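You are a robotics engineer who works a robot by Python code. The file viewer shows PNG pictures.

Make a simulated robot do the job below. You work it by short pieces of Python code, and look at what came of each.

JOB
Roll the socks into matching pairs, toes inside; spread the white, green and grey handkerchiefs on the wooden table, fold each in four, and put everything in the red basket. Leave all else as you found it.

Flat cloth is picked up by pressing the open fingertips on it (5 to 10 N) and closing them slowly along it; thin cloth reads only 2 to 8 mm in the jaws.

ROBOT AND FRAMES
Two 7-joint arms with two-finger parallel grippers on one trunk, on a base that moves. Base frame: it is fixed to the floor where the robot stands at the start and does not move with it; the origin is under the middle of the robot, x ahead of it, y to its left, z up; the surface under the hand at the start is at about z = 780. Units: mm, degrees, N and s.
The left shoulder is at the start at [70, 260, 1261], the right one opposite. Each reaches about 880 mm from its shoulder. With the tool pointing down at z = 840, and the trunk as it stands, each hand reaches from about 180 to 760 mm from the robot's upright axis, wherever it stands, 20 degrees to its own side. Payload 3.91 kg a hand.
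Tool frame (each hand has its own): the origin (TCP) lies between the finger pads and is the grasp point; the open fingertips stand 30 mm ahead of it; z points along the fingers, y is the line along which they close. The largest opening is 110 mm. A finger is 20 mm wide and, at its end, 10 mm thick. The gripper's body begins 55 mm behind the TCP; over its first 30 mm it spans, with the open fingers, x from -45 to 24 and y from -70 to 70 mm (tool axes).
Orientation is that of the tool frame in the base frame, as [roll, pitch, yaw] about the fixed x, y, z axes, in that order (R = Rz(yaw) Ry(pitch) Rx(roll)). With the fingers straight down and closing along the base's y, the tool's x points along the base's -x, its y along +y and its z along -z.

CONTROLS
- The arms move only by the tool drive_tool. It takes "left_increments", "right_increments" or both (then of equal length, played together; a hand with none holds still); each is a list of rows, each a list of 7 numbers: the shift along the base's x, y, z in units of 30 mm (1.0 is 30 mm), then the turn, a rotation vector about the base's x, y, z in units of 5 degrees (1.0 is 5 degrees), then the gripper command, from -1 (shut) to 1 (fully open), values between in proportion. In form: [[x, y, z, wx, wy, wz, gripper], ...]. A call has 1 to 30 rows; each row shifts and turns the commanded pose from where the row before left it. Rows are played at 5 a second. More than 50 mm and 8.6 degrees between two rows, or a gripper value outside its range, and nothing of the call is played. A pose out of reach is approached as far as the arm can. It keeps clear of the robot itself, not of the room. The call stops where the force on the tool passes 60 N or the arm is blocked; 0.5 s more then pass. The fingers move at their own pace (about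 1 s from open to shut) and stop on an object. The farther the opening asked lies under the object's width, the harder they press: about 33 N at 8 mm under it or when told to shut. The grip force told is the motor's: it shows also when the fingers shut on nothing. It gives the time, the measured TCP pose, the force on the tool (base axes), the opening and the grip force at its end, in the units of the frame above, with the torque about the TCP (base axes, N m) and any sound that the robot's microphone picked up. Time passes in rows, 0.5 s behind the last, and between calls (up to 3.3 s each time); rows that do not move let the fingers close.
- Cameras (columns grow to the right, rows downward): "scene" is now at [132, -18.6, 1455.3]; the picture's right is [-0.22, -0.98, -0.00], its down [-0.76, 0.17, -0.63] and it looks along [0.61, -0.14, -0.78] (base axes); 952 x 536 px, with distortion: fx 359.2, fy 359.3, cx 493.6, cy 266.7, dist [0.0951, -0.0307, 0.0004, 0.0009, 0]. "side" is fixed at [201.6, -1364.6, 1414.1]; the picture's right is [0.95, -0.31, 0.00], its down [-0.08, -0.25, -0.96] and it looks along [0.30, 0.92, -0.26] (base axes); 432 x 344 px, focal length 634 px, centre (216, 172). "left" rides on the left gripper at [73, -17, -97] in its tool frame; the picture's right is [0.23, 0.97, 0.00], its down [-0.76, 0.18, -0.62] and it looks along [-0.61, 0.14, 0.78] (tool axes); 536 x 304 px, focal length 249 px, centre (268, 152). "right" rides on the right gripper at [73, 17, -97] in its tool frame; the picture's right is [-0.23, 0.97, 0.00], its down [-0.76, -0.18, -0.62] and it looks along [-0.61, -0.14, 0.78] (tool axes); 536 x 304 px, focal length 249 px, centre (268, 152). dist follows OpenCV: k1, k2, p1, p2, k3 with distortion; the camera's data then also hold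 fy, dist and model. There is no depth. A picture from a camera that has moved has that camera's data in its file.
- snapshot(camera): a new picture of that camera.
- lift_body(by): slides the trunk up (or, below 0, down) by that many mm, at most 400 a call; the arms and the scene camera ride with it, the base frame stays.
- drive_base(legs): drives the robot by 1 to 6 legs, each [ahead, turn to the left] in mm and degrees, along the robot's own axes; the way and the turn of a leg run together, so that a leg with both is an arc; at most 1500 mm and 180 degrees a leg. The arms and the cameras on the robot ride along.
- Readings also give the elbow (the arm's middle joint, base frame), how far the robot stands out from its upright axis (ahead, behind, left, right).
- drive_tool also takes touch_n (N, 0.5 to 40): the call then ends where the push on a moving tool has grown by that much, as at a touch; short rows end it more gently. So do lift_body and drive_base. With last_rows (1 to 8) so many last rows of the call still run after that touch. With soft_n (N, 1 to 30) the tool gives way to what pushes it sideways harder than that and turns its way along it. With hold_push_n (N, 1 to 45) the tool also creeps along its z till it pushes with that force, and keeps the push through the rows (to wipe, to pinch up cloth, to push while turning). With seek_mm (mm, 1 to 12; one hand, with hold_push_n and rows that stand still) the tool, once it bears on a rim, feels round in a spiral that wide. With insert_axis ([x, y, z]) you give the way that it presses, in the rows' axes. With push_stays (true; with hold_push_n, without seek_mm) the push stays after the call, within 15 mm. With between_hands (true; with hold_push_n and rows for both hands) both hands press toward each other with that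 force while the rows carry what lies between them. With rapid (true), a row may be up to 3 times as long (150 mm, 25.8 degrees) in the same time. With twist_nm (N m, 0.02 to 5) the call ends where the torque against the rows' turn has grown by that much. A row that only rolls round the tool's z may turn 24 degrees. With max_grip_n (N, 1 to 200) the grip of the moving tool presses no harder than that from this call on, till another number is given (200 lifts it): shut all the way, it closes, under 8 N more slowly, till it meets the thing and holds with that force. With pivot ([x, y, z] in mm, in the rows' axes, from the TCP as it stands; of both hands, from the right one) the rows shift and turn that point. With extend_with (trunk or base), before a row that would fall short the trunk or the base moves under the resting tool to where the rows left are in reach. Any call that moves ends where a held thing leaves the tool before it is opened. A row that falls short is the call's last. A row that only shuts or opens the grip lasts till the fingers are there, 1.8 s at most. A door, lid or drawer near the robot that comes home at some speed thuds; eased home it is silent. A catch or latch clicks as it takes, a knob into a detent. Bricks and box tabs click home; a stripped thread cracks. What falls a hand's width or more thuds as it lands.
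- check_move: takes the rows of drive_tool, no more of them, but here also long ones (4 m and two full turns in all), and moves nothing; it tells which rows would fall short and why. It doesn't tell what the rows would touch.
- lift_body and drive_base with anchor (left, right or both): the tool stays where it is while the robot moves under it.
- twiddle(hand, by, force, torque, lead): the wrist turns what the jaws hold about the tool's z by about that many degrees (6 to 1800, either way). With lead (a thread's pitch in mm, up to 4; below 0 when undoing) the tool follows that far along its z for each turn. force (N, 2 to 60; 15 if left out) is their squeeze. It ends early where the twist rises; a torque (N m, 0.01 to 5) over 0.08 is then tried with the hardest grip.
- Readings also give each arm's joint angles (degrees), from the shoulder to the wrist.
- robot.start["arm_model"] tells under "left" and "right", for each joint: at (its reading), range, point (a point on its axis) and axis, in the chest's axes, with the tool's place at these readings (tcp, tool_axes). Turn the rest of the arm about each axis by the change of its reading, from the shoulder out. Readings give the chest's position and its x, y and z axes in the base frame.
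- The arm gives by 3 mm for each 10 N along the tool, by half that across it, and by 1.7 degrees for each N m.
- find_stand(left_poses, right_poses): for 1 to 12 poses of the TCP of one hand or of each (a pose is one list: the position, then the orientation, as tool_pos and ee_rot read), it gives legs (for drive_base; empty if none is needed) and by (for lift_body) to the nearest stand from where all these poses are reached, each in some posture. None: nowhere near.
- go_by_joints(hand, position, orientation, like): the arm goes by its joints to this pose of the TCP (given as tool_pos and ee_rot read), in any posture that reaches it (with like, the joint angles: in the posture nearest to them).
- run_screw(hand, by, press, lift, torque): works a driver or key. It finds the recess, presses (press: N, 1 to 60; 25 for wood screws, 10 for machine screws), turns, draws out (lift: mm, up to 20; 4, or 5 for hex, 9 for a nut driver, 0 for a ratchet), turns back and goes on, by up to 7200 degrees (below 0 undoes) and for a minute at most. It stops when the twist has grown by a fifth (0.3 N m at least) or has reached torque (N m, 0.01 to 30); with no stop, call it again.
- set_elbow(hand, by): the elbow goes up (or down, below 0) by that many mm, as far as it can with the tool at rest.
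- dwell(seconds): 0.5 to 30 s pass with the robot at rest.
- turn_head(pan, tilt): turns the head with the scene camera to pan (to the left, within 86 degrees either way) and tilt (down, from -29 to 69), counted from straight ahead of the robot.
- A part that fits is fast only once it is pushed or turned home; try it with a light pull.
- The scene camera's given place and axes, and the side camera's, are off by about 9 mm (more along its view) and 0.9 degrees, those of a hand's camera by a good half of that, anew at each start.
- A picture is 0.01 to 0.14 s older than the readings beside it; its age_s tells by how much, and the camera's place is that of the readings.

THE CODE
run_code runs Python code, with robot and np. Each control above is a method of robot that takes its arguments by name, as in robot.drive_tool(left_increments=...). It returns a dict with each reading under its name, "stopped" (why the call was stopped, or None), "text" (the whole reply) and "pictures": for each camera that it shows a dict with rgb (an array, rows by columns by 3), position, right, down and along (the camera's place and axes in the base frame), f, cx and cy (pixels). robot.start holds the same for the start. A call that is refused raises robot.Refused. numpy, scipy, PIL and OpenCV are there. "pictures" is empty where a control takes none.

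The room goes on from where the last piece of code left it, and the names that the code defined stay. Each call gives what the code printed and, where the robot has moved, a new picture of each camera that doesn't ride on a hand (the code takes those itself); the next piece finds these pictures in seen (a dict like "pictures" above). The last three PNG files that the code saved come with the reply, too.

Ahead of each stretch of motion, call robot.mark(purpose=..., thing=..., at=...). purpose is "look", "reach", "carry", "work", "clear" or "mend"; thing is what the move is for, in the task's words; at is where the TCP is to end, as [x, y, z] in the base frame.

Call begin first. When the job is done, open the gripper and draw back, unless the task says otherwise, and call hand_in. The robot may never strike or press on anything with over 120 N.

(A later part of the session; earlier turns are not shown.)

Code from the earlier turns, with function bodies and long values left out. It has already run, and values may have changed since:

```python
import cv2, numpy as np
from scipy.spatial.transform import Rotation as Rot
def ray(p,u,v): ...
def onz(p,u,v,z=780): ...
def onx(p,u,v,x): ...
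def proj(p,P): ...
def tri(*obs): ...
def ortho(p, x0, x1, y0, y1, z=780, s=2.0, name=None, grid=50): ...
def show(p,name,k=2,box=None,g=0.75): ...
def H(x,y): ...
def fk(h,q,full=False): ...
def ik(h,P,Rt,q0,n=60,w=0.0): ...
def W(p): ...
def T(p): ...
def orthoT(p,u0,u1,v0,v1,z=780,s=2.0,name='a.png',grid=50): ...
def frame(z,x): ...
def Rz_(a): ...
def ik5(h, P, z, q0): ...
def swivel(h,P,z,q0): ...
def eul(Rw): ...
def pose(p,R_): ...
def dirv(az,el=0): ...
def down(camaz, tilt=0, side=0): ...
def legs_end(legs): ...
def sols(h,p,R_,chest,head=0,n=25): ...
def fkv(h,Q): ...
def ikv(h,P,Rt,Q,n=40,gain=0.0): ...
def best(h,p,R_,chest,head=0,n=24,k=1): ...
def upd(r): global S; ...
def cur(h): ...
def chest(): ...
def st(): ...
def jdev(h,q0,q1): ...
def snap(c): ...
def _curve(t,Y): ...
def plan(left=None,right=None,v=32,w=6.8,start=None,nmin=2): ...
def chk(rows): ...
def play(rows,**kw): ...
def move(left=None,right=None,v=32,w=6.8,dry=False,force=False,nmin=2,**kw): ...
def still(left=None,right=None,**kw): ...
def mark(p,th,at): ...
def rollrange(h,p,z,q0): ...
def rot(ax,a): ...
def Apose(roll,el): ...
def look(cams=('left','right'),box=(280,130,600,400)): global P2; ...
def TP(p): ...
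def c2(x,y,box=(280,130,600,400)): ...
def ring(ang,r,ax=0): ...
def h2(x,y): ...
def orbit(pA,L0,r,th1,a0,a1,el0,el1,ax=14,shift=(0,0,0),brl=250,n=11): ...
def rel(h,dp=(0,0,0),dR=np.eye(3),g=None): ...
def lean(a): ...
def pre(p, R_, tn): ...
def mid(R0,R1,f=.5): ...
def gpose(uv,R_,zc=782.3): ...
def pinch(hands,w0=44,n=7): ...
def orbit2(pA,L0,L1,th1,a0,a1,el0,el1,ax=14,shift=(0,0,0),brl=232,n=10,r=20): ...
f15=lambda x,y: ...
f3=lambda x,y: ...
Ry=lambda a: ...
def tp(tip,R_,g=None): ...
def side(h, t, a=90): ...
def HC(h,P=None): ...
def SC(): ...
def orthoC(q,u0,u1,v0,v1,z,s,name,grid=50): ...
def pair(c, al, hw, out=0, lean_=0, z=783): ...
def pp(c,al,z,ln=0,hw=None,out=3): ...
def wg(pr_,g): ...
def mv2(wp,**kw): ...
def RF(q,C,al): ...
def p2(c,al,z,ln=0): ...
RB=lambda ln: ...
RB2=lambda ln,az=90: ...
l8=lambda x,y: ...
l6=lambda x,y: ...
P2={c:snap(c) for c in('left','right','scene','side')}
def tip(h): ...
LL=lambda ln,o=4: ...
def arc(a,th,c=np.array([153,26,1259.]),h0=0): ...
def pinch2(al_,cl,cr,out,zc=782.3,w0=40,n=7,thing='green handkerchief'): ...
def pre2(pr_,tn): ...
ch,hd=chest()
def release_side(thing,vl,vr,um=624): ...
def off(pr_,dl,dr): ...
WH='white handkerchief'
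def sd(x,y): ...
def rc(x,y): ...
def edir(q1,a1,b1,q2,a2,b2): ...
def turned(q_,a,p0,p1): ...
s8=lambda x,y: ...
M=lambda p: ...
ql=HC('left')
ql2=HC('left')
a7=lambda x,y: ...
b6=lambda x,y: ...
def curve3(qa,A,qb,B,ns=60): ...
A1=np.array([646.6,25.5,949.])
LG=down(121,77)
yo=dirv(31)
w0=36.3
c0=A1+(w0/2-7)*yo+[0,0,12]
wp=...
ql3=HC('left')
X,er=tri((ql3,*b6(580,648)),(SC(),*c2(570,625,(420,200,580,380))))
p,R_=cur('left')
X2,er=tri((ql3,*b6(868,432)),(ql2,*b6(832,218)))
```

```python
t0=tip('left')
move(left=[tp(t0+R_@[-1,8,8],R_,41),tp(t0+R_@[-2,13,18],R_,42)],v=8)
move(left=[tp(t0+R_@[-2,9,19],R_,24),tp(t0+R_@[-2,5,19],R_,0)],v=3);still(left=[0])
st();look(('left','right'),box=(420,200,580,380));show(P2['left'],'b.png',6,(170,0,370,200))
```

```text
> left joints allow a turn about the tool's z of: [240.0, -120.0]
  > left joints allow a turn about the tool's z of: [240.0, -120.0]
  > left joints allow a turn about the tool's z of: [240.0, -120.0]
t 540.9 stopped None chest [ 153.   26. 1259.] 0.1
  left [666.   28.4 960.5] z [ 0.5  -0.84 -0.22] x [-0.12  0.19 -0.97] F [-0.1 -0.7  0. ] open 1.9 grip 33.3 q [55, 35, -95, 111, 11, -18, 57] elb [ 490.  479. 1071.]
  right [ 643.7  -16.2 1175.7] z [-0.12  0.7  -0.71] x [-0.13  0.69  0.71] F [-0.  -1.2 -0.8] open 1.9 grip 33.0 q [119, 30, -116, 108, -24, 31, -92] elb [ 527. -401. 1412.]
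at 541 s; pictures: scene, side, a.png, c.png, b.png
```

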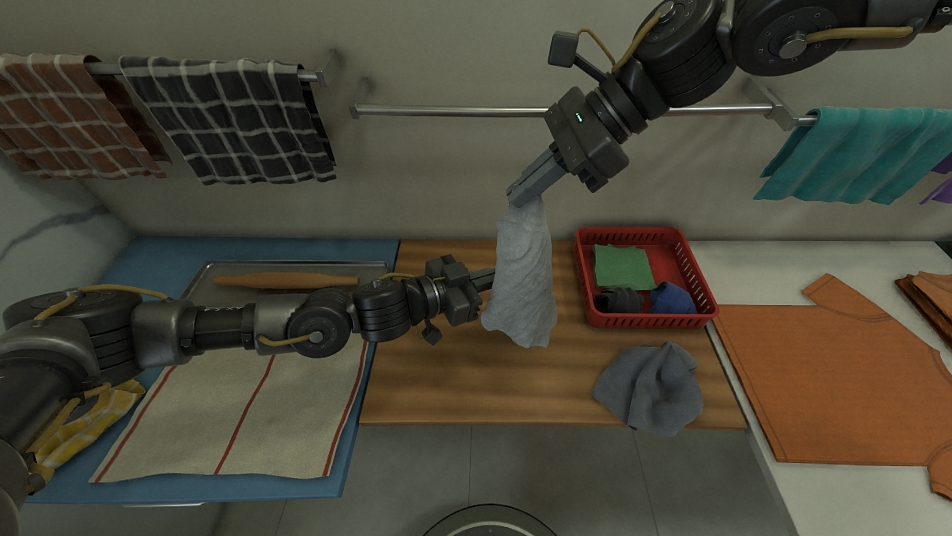

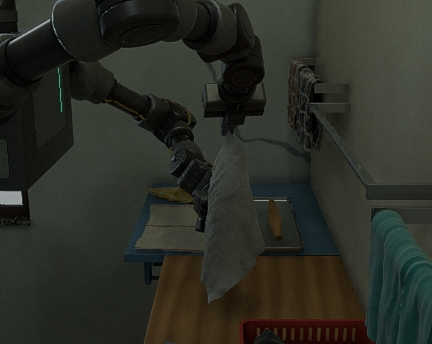

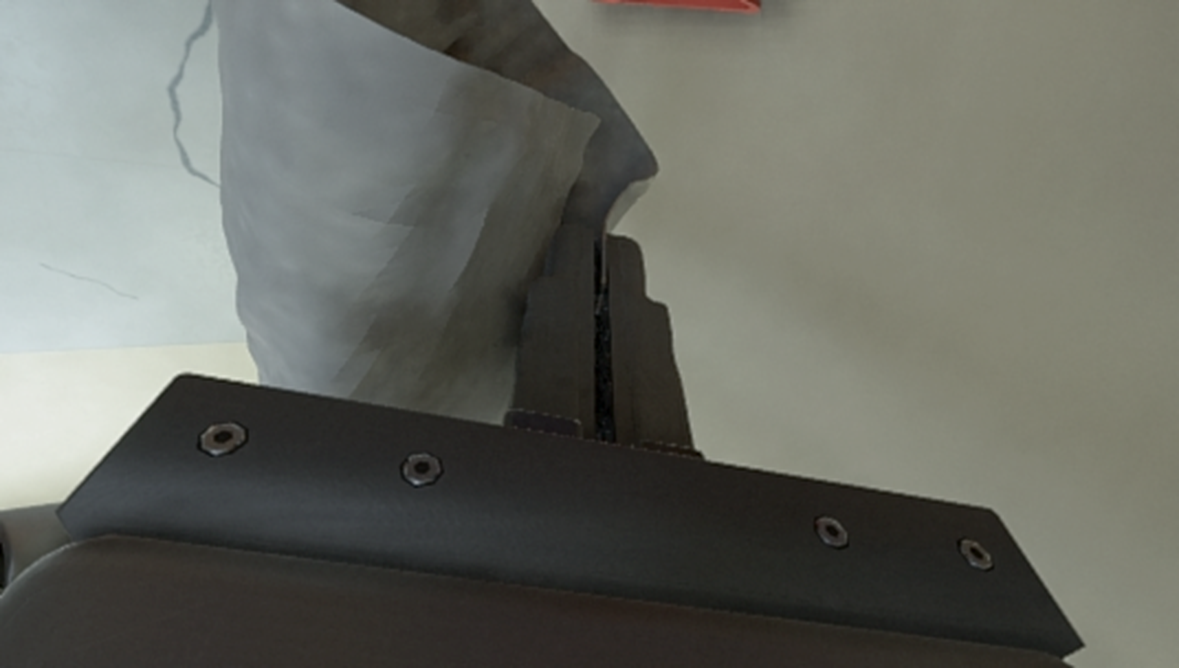

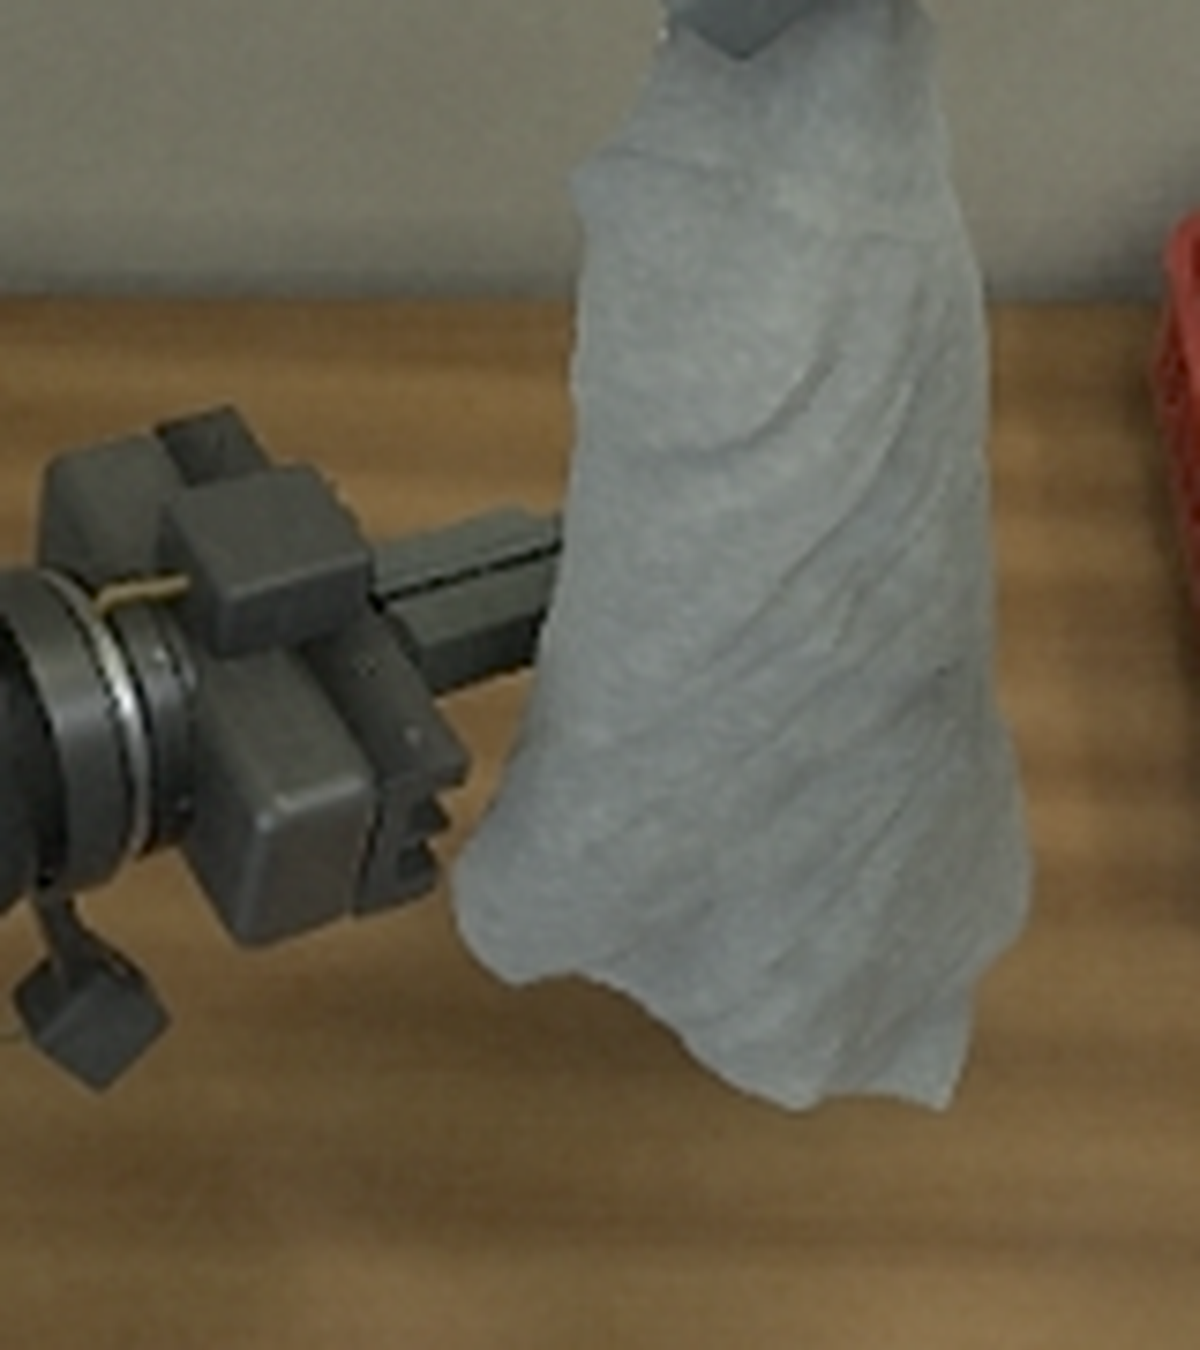

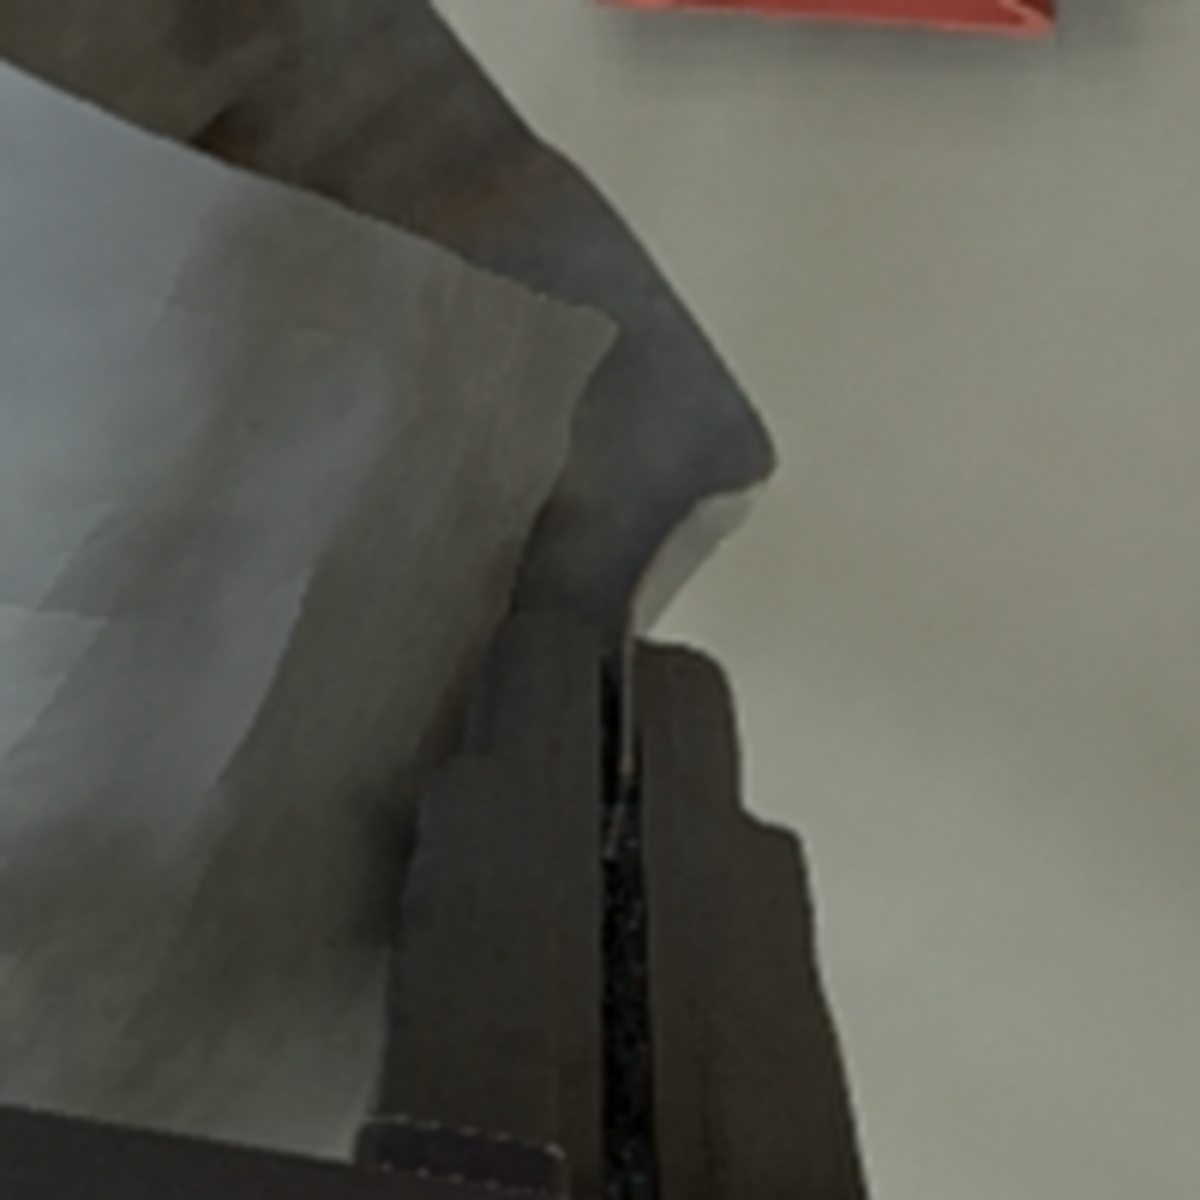

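```python
print([j['range'] for j in robot.start['arm_model']['right']['joints']] if isinstance(robot.start['arm_model']['right'],dict) and 'joints' in robot.start['arm_model']['right'] else robot.start['arm_model']['right'])
for tp_,ln in[((700,-65,1060),25),((810,-65,1035),38),((740,-65,1000),34),((640,-65,900),25),((550,-65,797),15)]:
    for out in(20,0,-15):
        print(tp_,ln,out,[(az,best('right',*tp(tp_,Ry(-ln)@Rot.from_euler('x',out,degrees=True).as_matrix()@down(az,0))[:2],ch,hd)) for az in(130,)])
```

```text
{'at': [-19.0, 146.66, 36.26, 99.73, -81.68, 51.81, 132.3], 'range': [[-66.0, 170.0], [-23.0, 147.0], [-147.0, 147.0], [2.0, 144.0], [-84.0, 84.0], [-115.0, 115.0], [-172.0, 172.0]], 'point': [[69.8, -187.6, 0.1], [69.8, -259.9, 0.1], [100.7, -322.3, 89.8], [199.6, -452.5, 300.5], [400.4, -332.2, 304.2], [441.3, -377.3, 256.3], [441.3, -377.3, 201.3]], 'axis': [[0.0, -1.0, 0.0002], [-0.9456, 0.0001, 0.3254], [0.2718, -0.5495, 0.79], [-0.4151, 0.6737, 0.6114], [0.4146, -0.4581, 0.7863], [0.7412, 0.6712, 0.0002], [0.0005, -0.0002, -1.0]], 'slides': [False, False, False, False, False, False, False], 'tcp': [441.4, -377.4, 66.3], 'tool_axes': [[-1.0, 0.0024, -0.0005], [0.0024, 1.0, -0.0002], [0.0005, -0.0002, -1.0]]}
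(700, -65, 1060) 25 20 [(130, (24, [113, 29, -111, 119, -51, -11, -135]))]
(700, -65, 1060) 25 0 [(130, (23, [122, 9, -121, 114, -60, -5, -118]))]
(700, -65, 1060) 25 -15 [(130, (17, [125, -5, -126, 107, -66, 5, -112]))]
(810, -65, 1035) 38 20 [(130, (18, [107, 26, -118, 103, -37, -20, -154]))]
(810, -65, 1035) 38 0 [(130, (23, [111, 9, -119, 98, -60, -21, -133]))]
(810, -65, 1035) 38 -15 [(130, (14, [113, -5, -127, 89, -69, -12, -122]))]
(740, -65, 1000) 34 20 [(130, (24, [101, 29, -112, 115, -45, -27, -148]))]
(740, -65, 1000) 34 0 [(130, (21, [111, 8, -122, 110, -62, -23, -120]))]
(740, -65, 1000) 34 -15 [(130, (14, [114, -7, -128, 102, -70, -12, -109]))]
(640, -65, 900) 25 20 [(130, (21, [77, 32, -95, 123, -61, -38, -145]))]
(640, -65, 900) 25 0 [(130, (19, [101, 4, -125, 119, -64, -30, -107]))]
(640, -65, 900) 25 -15 [(130, (12, [103, -10, -130, 111, -71, -16, -97]))]
(550, -65, 797) 15 20 [(130, (22, [70, 30, -110, 122, -45, -42, -149]))]
(550, -65, 797) 15 0 [(130, (18, [84, 3, -126, 118, -66, -35, -107]))]
(550, -65, 797) 15 -15 [(130, (11, [87, -12, -131, 109, -73, -20, -95]))]
at 541 s; pictures: none, as the robot has not moved
```

```python
def RRr(az,ln,o=0):return Ry(-ln)@Rot.from_euler('x',o,degrees=True).as_matrix()@down(az,0)
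def RLl(ln,o=8):return Ry(-ln)@down(90,o)
pL,RL=cur('left');pR,RR=cur('right')
ll=[tp((680,55,962),mid(RL,RLl(36),.12),0),tp((700,110,995),mid(RL,RLl(36),.42),0),tp((750,146,1035),mid(RL,RLl(36),.8),0),tp((800,156,1046),RLl(37),0)]
rr=[tp((652,-8,1142),mid(RR,RRr(158,36),.2),0),tp((685,-35,1118),mid(RR,RRr(158,36),.5),0),tp((745,-56,1075),mid(RR,RRr(158,36),.85),0),tp((800,-64,1046),RRr(158,38),0)]
print([round(np.linalg.norm(a[0]+30*a[1][:,2]-b[0]-30*b[1][:,2])) for a,b in zip(ll,rr)])
rows,_=move(left=ll,right=rr,v=22,w=6,dry=True)
```

```text
[193, 191, 206, 220]
rows 16 every row is in reach
at 542 s; pictures: scene, side
```

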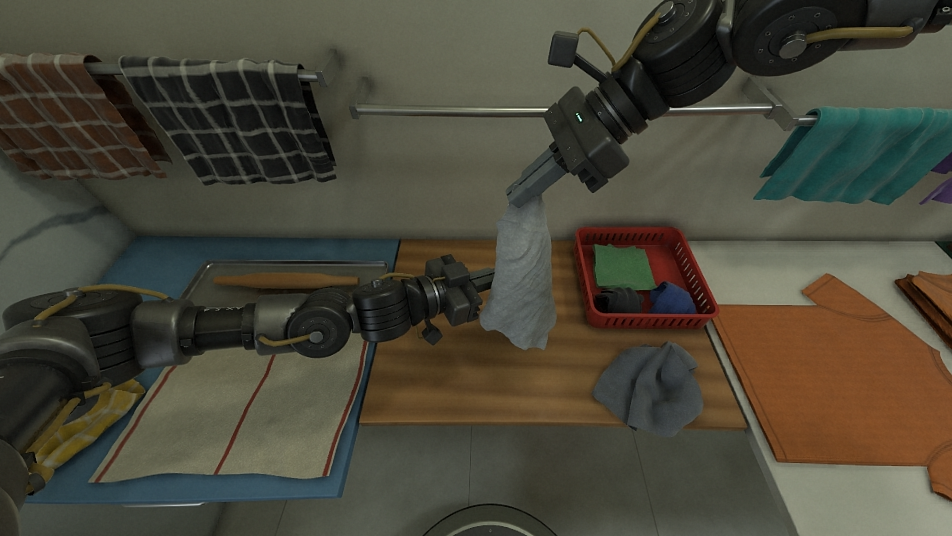

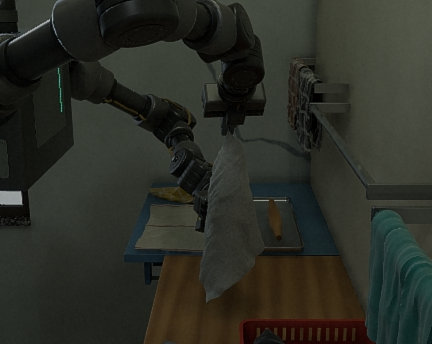

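```python
ll=[tp((680,58,970),mid(RL,RLl(36),.12),0),tp((700,118,1015),mid(RL,RLl(36),.42),0),tp((750,150,1045),mid(RL,RLl(36),.8),0),tp((798,156,1046),RLl(38),0)]
rr=[tp((652,-8,1148),mid(RR,RRr(158,36),.2),0),tp((685,-38,1125),mid(RR,RRr(158,36),.5),0),tp((745,-58,1080),mid(RR,RRr(158,36),.85),0),tp((798,-64,1046),RRr(158,39),0)]
mark('mend',WH,ll[-1][0])
move(left=ll,right=rr,v=22,w=6);upd(robot.dwell(seconds=0.6))
st();look(('left','side'),box=(380,120,600,380))
```

```text
> left joints allow a turn about the tool's z of: [260.0, -100.0]
  > right joints allow a turn about the tool's z of: [330.0, -20.0]
t 546.4 stopped None chest [ 152.   26. 1259.] 0.1
  left [ 780.3  159.5 1070.7] z [ 0.61 -0.14 -0.78] x [ 0.08  0.99 -0.11] F [ 0.5 -5.1 -0.1] open 1.9 grip 33.1 q [104, 25, -106, 105, -62, -26, 75] elb [ 569.  418. 1338.]
  right [ 779.   -62.2 1070.3] z [ 0.63  0.   -0.77] x [-0.72  0.37 -0.59] F [-0.5  4.2  0.3] open 1.9 grip 33.0 q [119, 4, -131, 103, -51, -18, -152] elb [ 564. -237. 1427.]
at 547 s; pictures: scene, side, a.png, b.png, c.png
```

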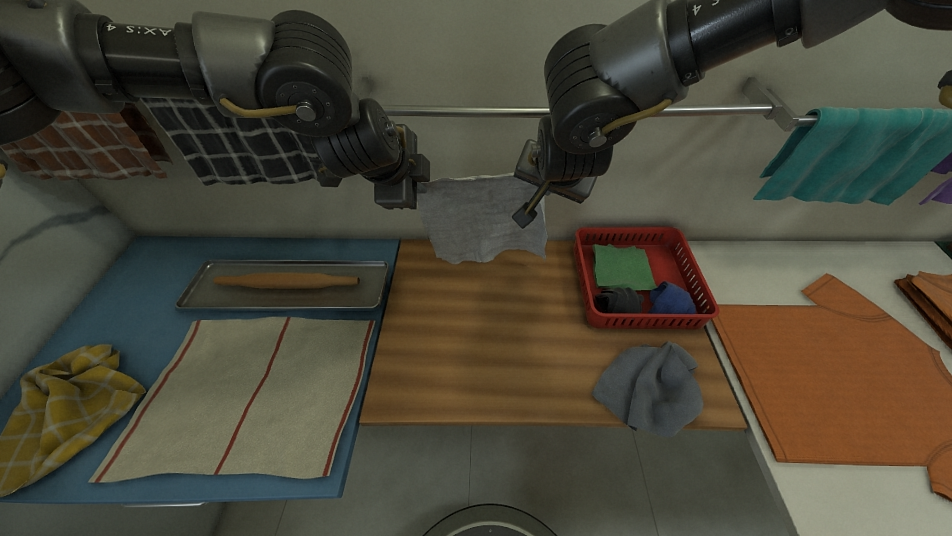

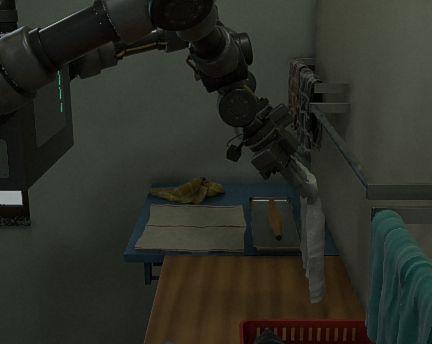

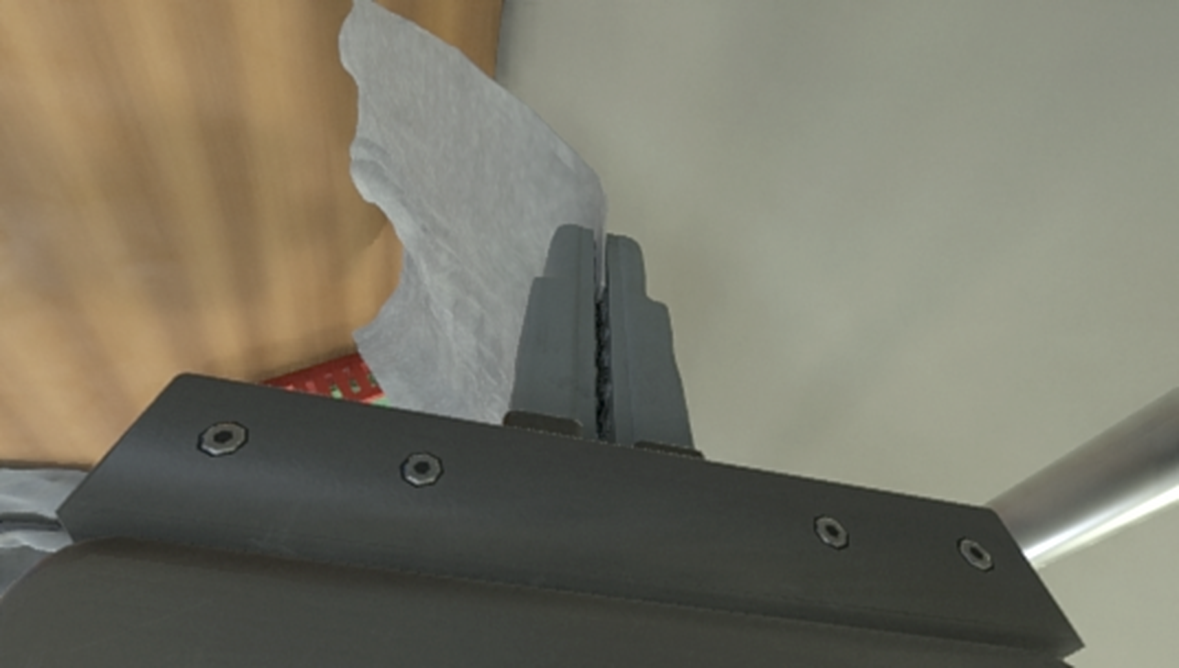

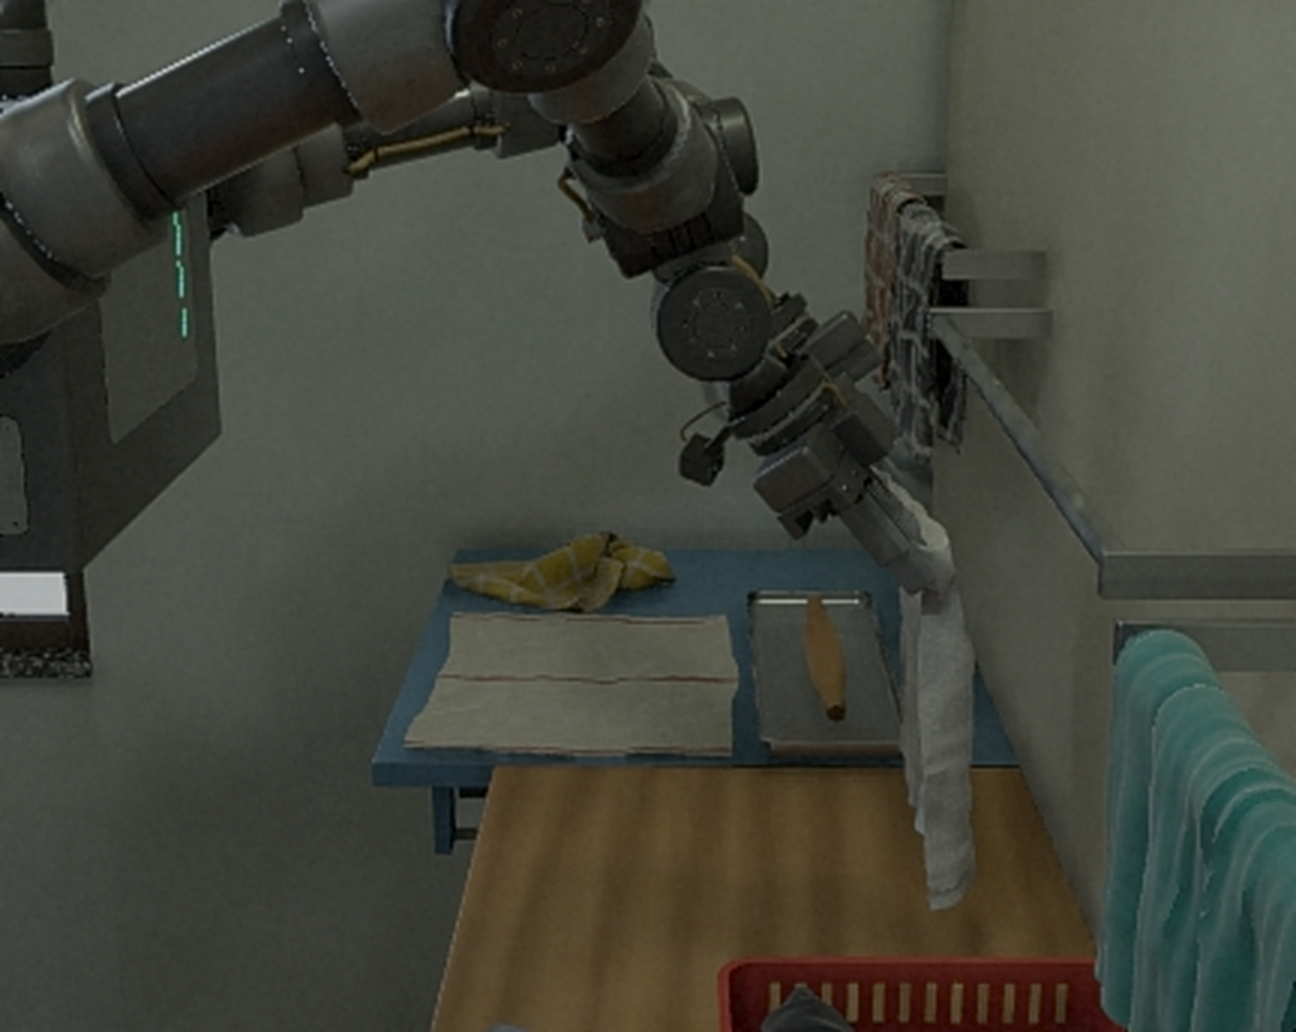

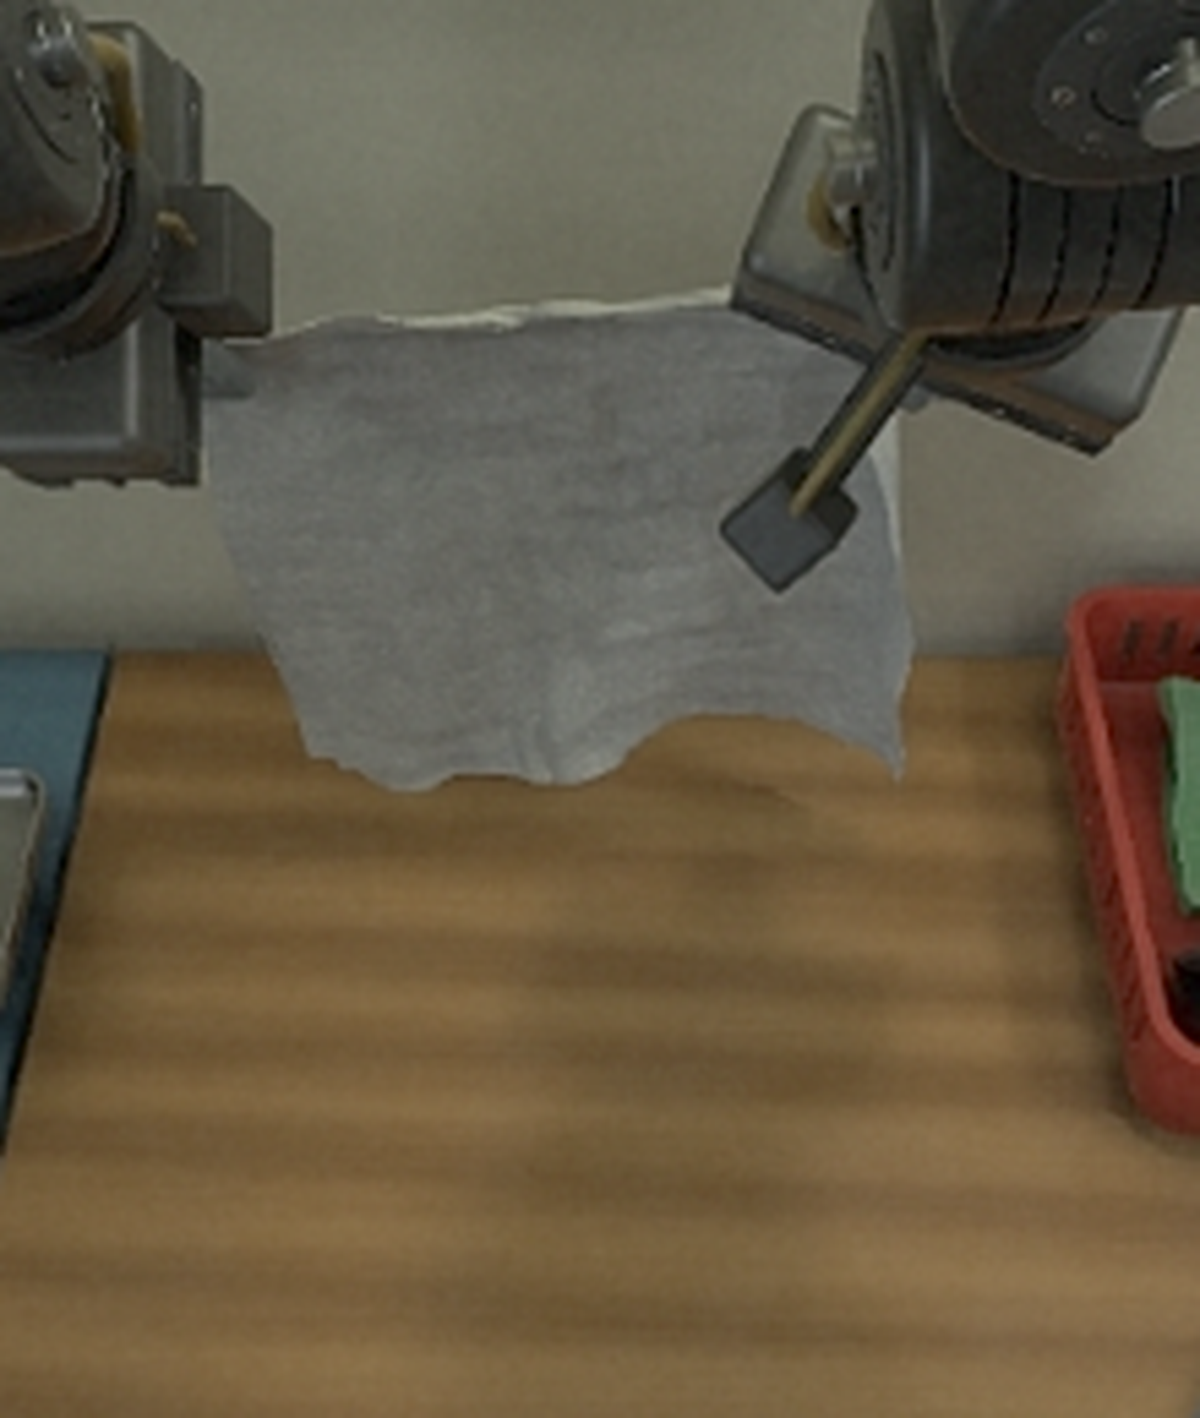

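```python
def LP(u,z,ln,az,hw=106.5,vc=46):return tp((u,vc+hw,z),RLl(ln),0),tp((u,vc-hw,z),RRr(az,ln),0)
mark('work',WH,LP(735,985,35,168)[0][0])
mv2([LP(806,1028,39,160),LP(797,1012,39,162),LP(772,1001,37,165),LP(735,985,35,168)],v=12)
st();look(('left','side'),box=(380,120,600,380))
```

```text
> left joints allow a turn about the tool's z of: [260.0, -90.0]
  > right joints allow a turn about the tool's z of: [330.0, -20.0]
t 548.9 stopped None chest [ 153.   26. 1259.] 0.1
  left [ 717.2  157.7 1008. ] z [ 0.57 -0.14 -0.81] x [ 0.08  0.99 -0.11] F [-0.4 -1.1 -0.6] open 1.9 grip 33.0 q [99, 25, -109, 116, -63, -34, 84] elb [ 574.  419. 1306.]
  right [ 717.5  -61.3 1008.6] z [ 0.58 -0.   -0.82] x [-0.8   0.22 -0.56] F [ 0.1 -0.2  0.4] open 1.9 grip 32.8 q [114, 3, -130, 112, -55, -25, -152] elb [ 579. -229. 1393.]
at 549 s; pictures: scene, side, a.png, b.png, c.png
```

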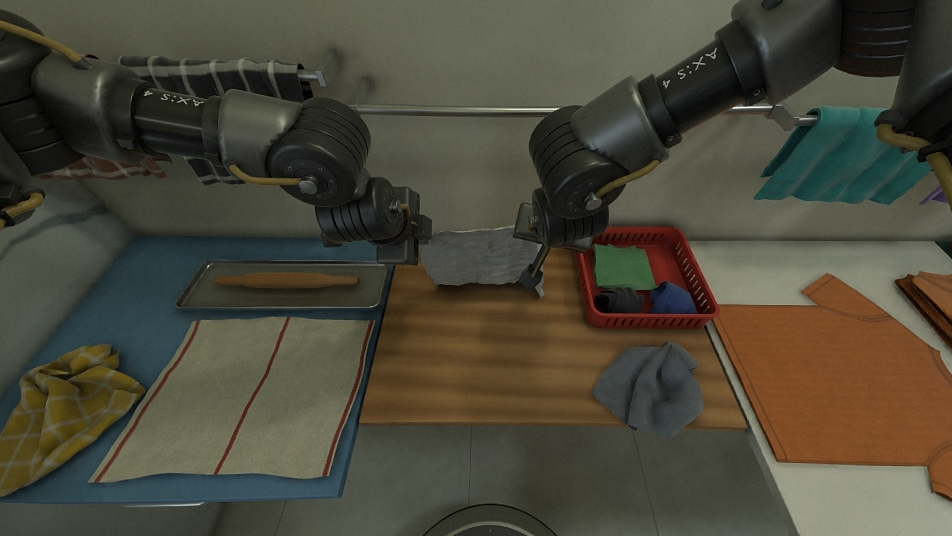

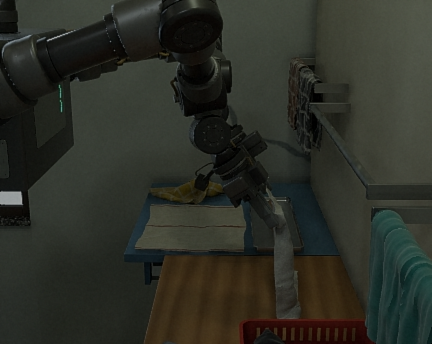

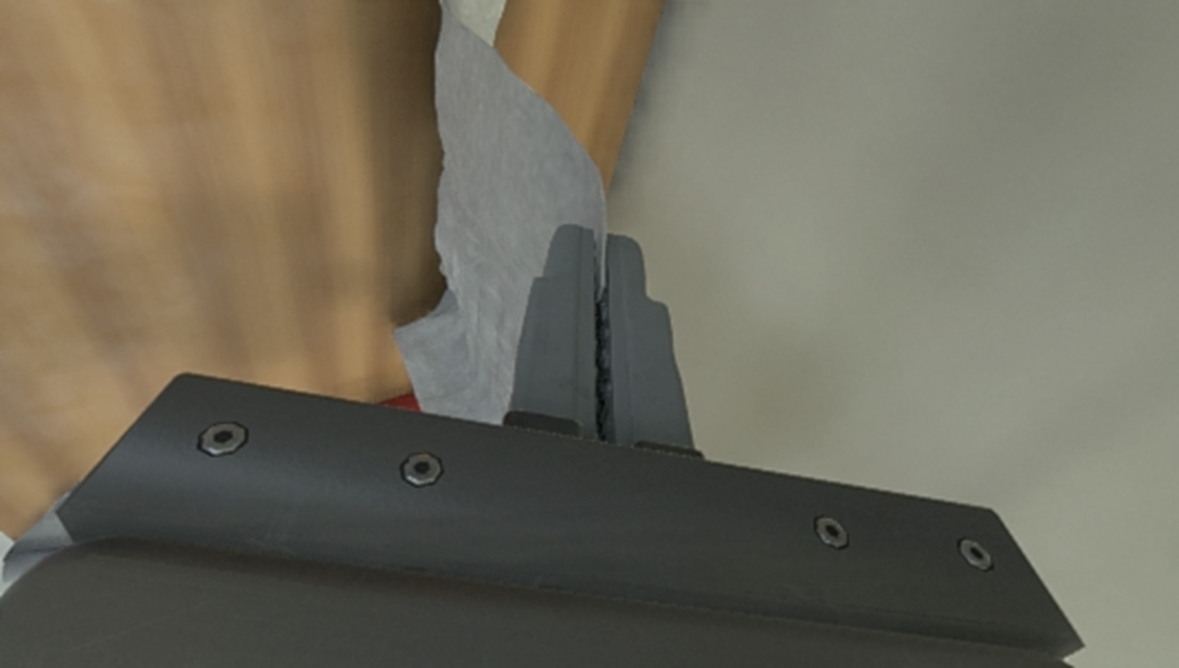

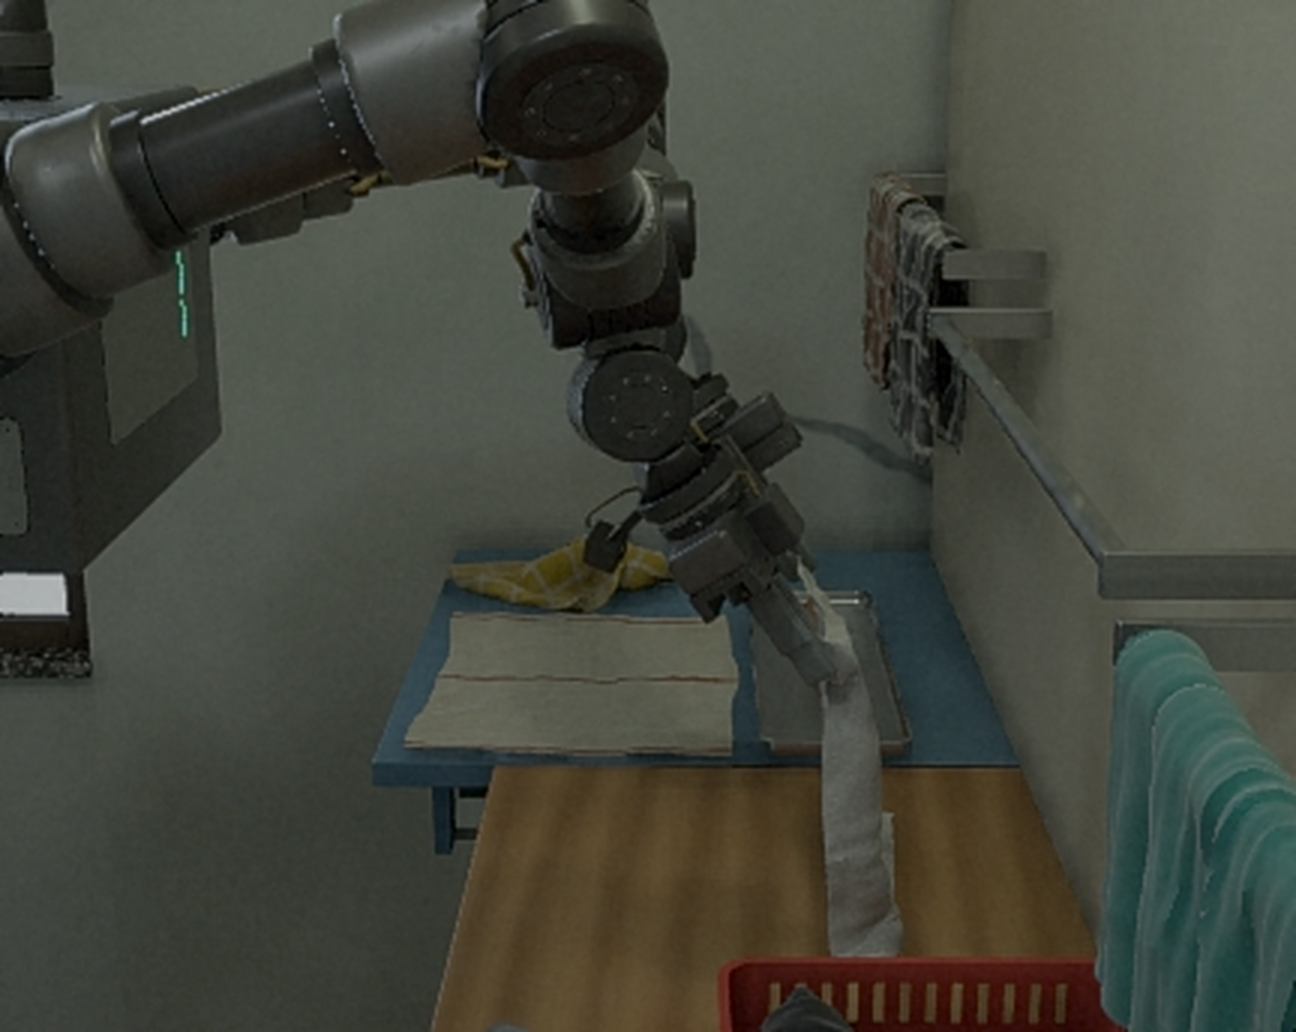

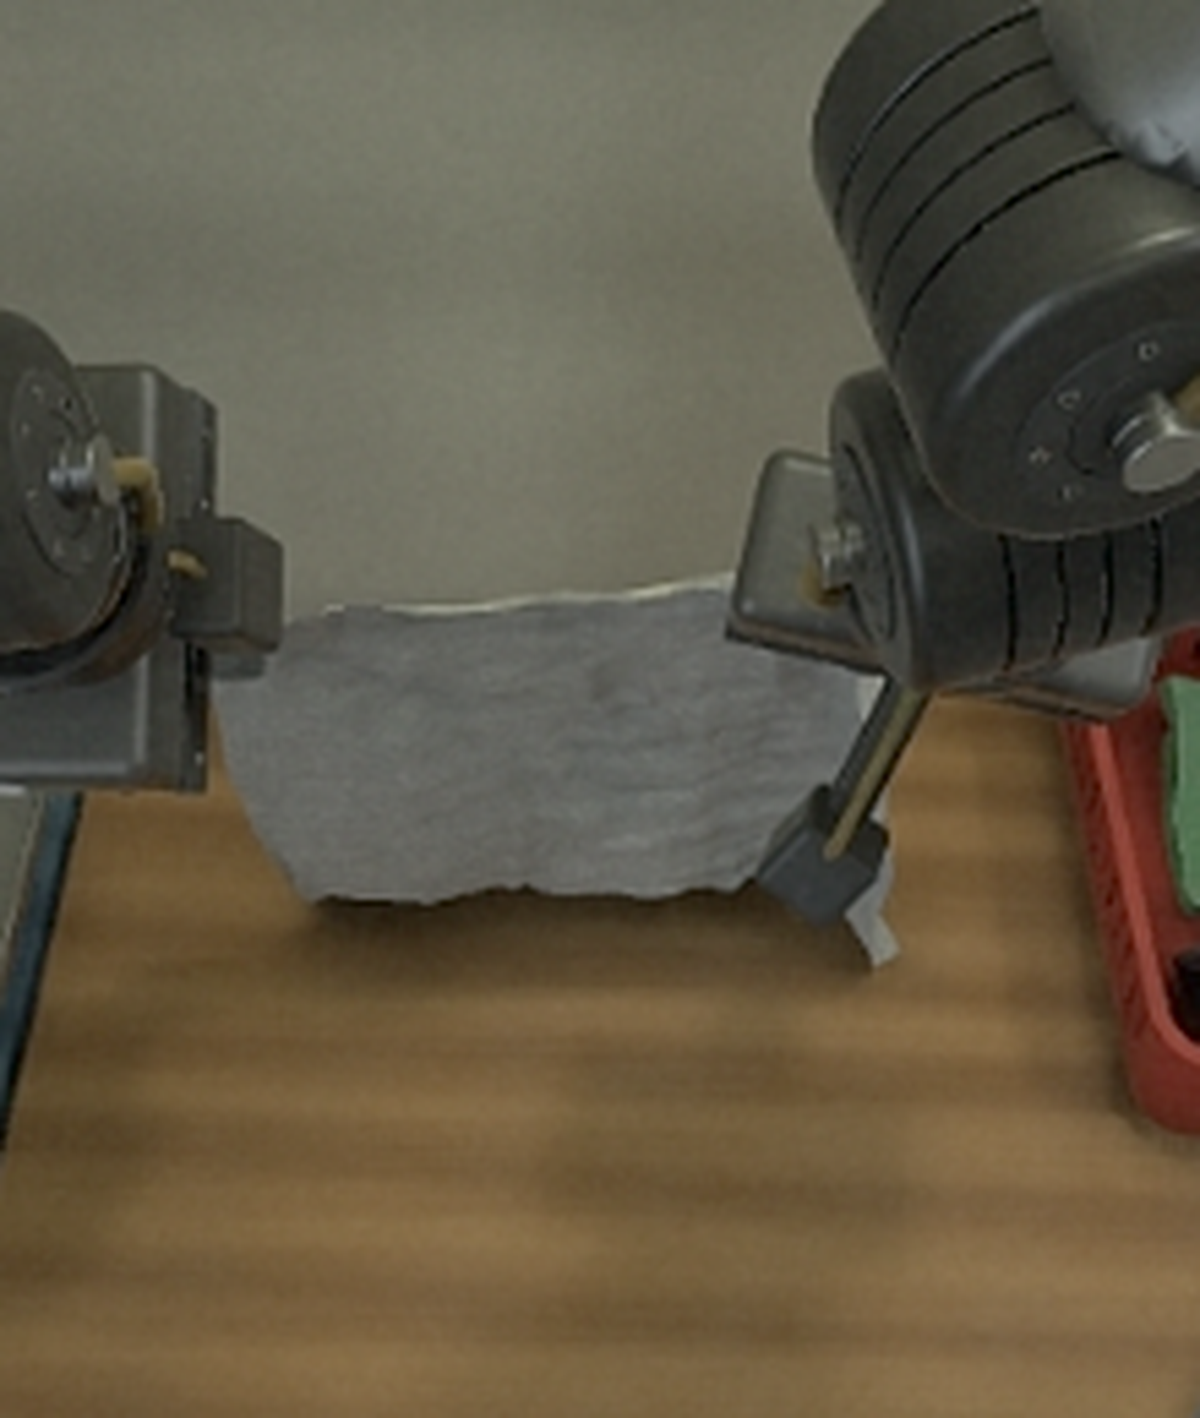

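```python
show(P2['right'],'a.png',2.2);show(P2['side'],'b.png',8,(235,180,345,330));show(P2['scene'],'c.png',12,(490,215,570,305))
```

```text
at 549 s; pictures: a.png, b.png, c.png
```

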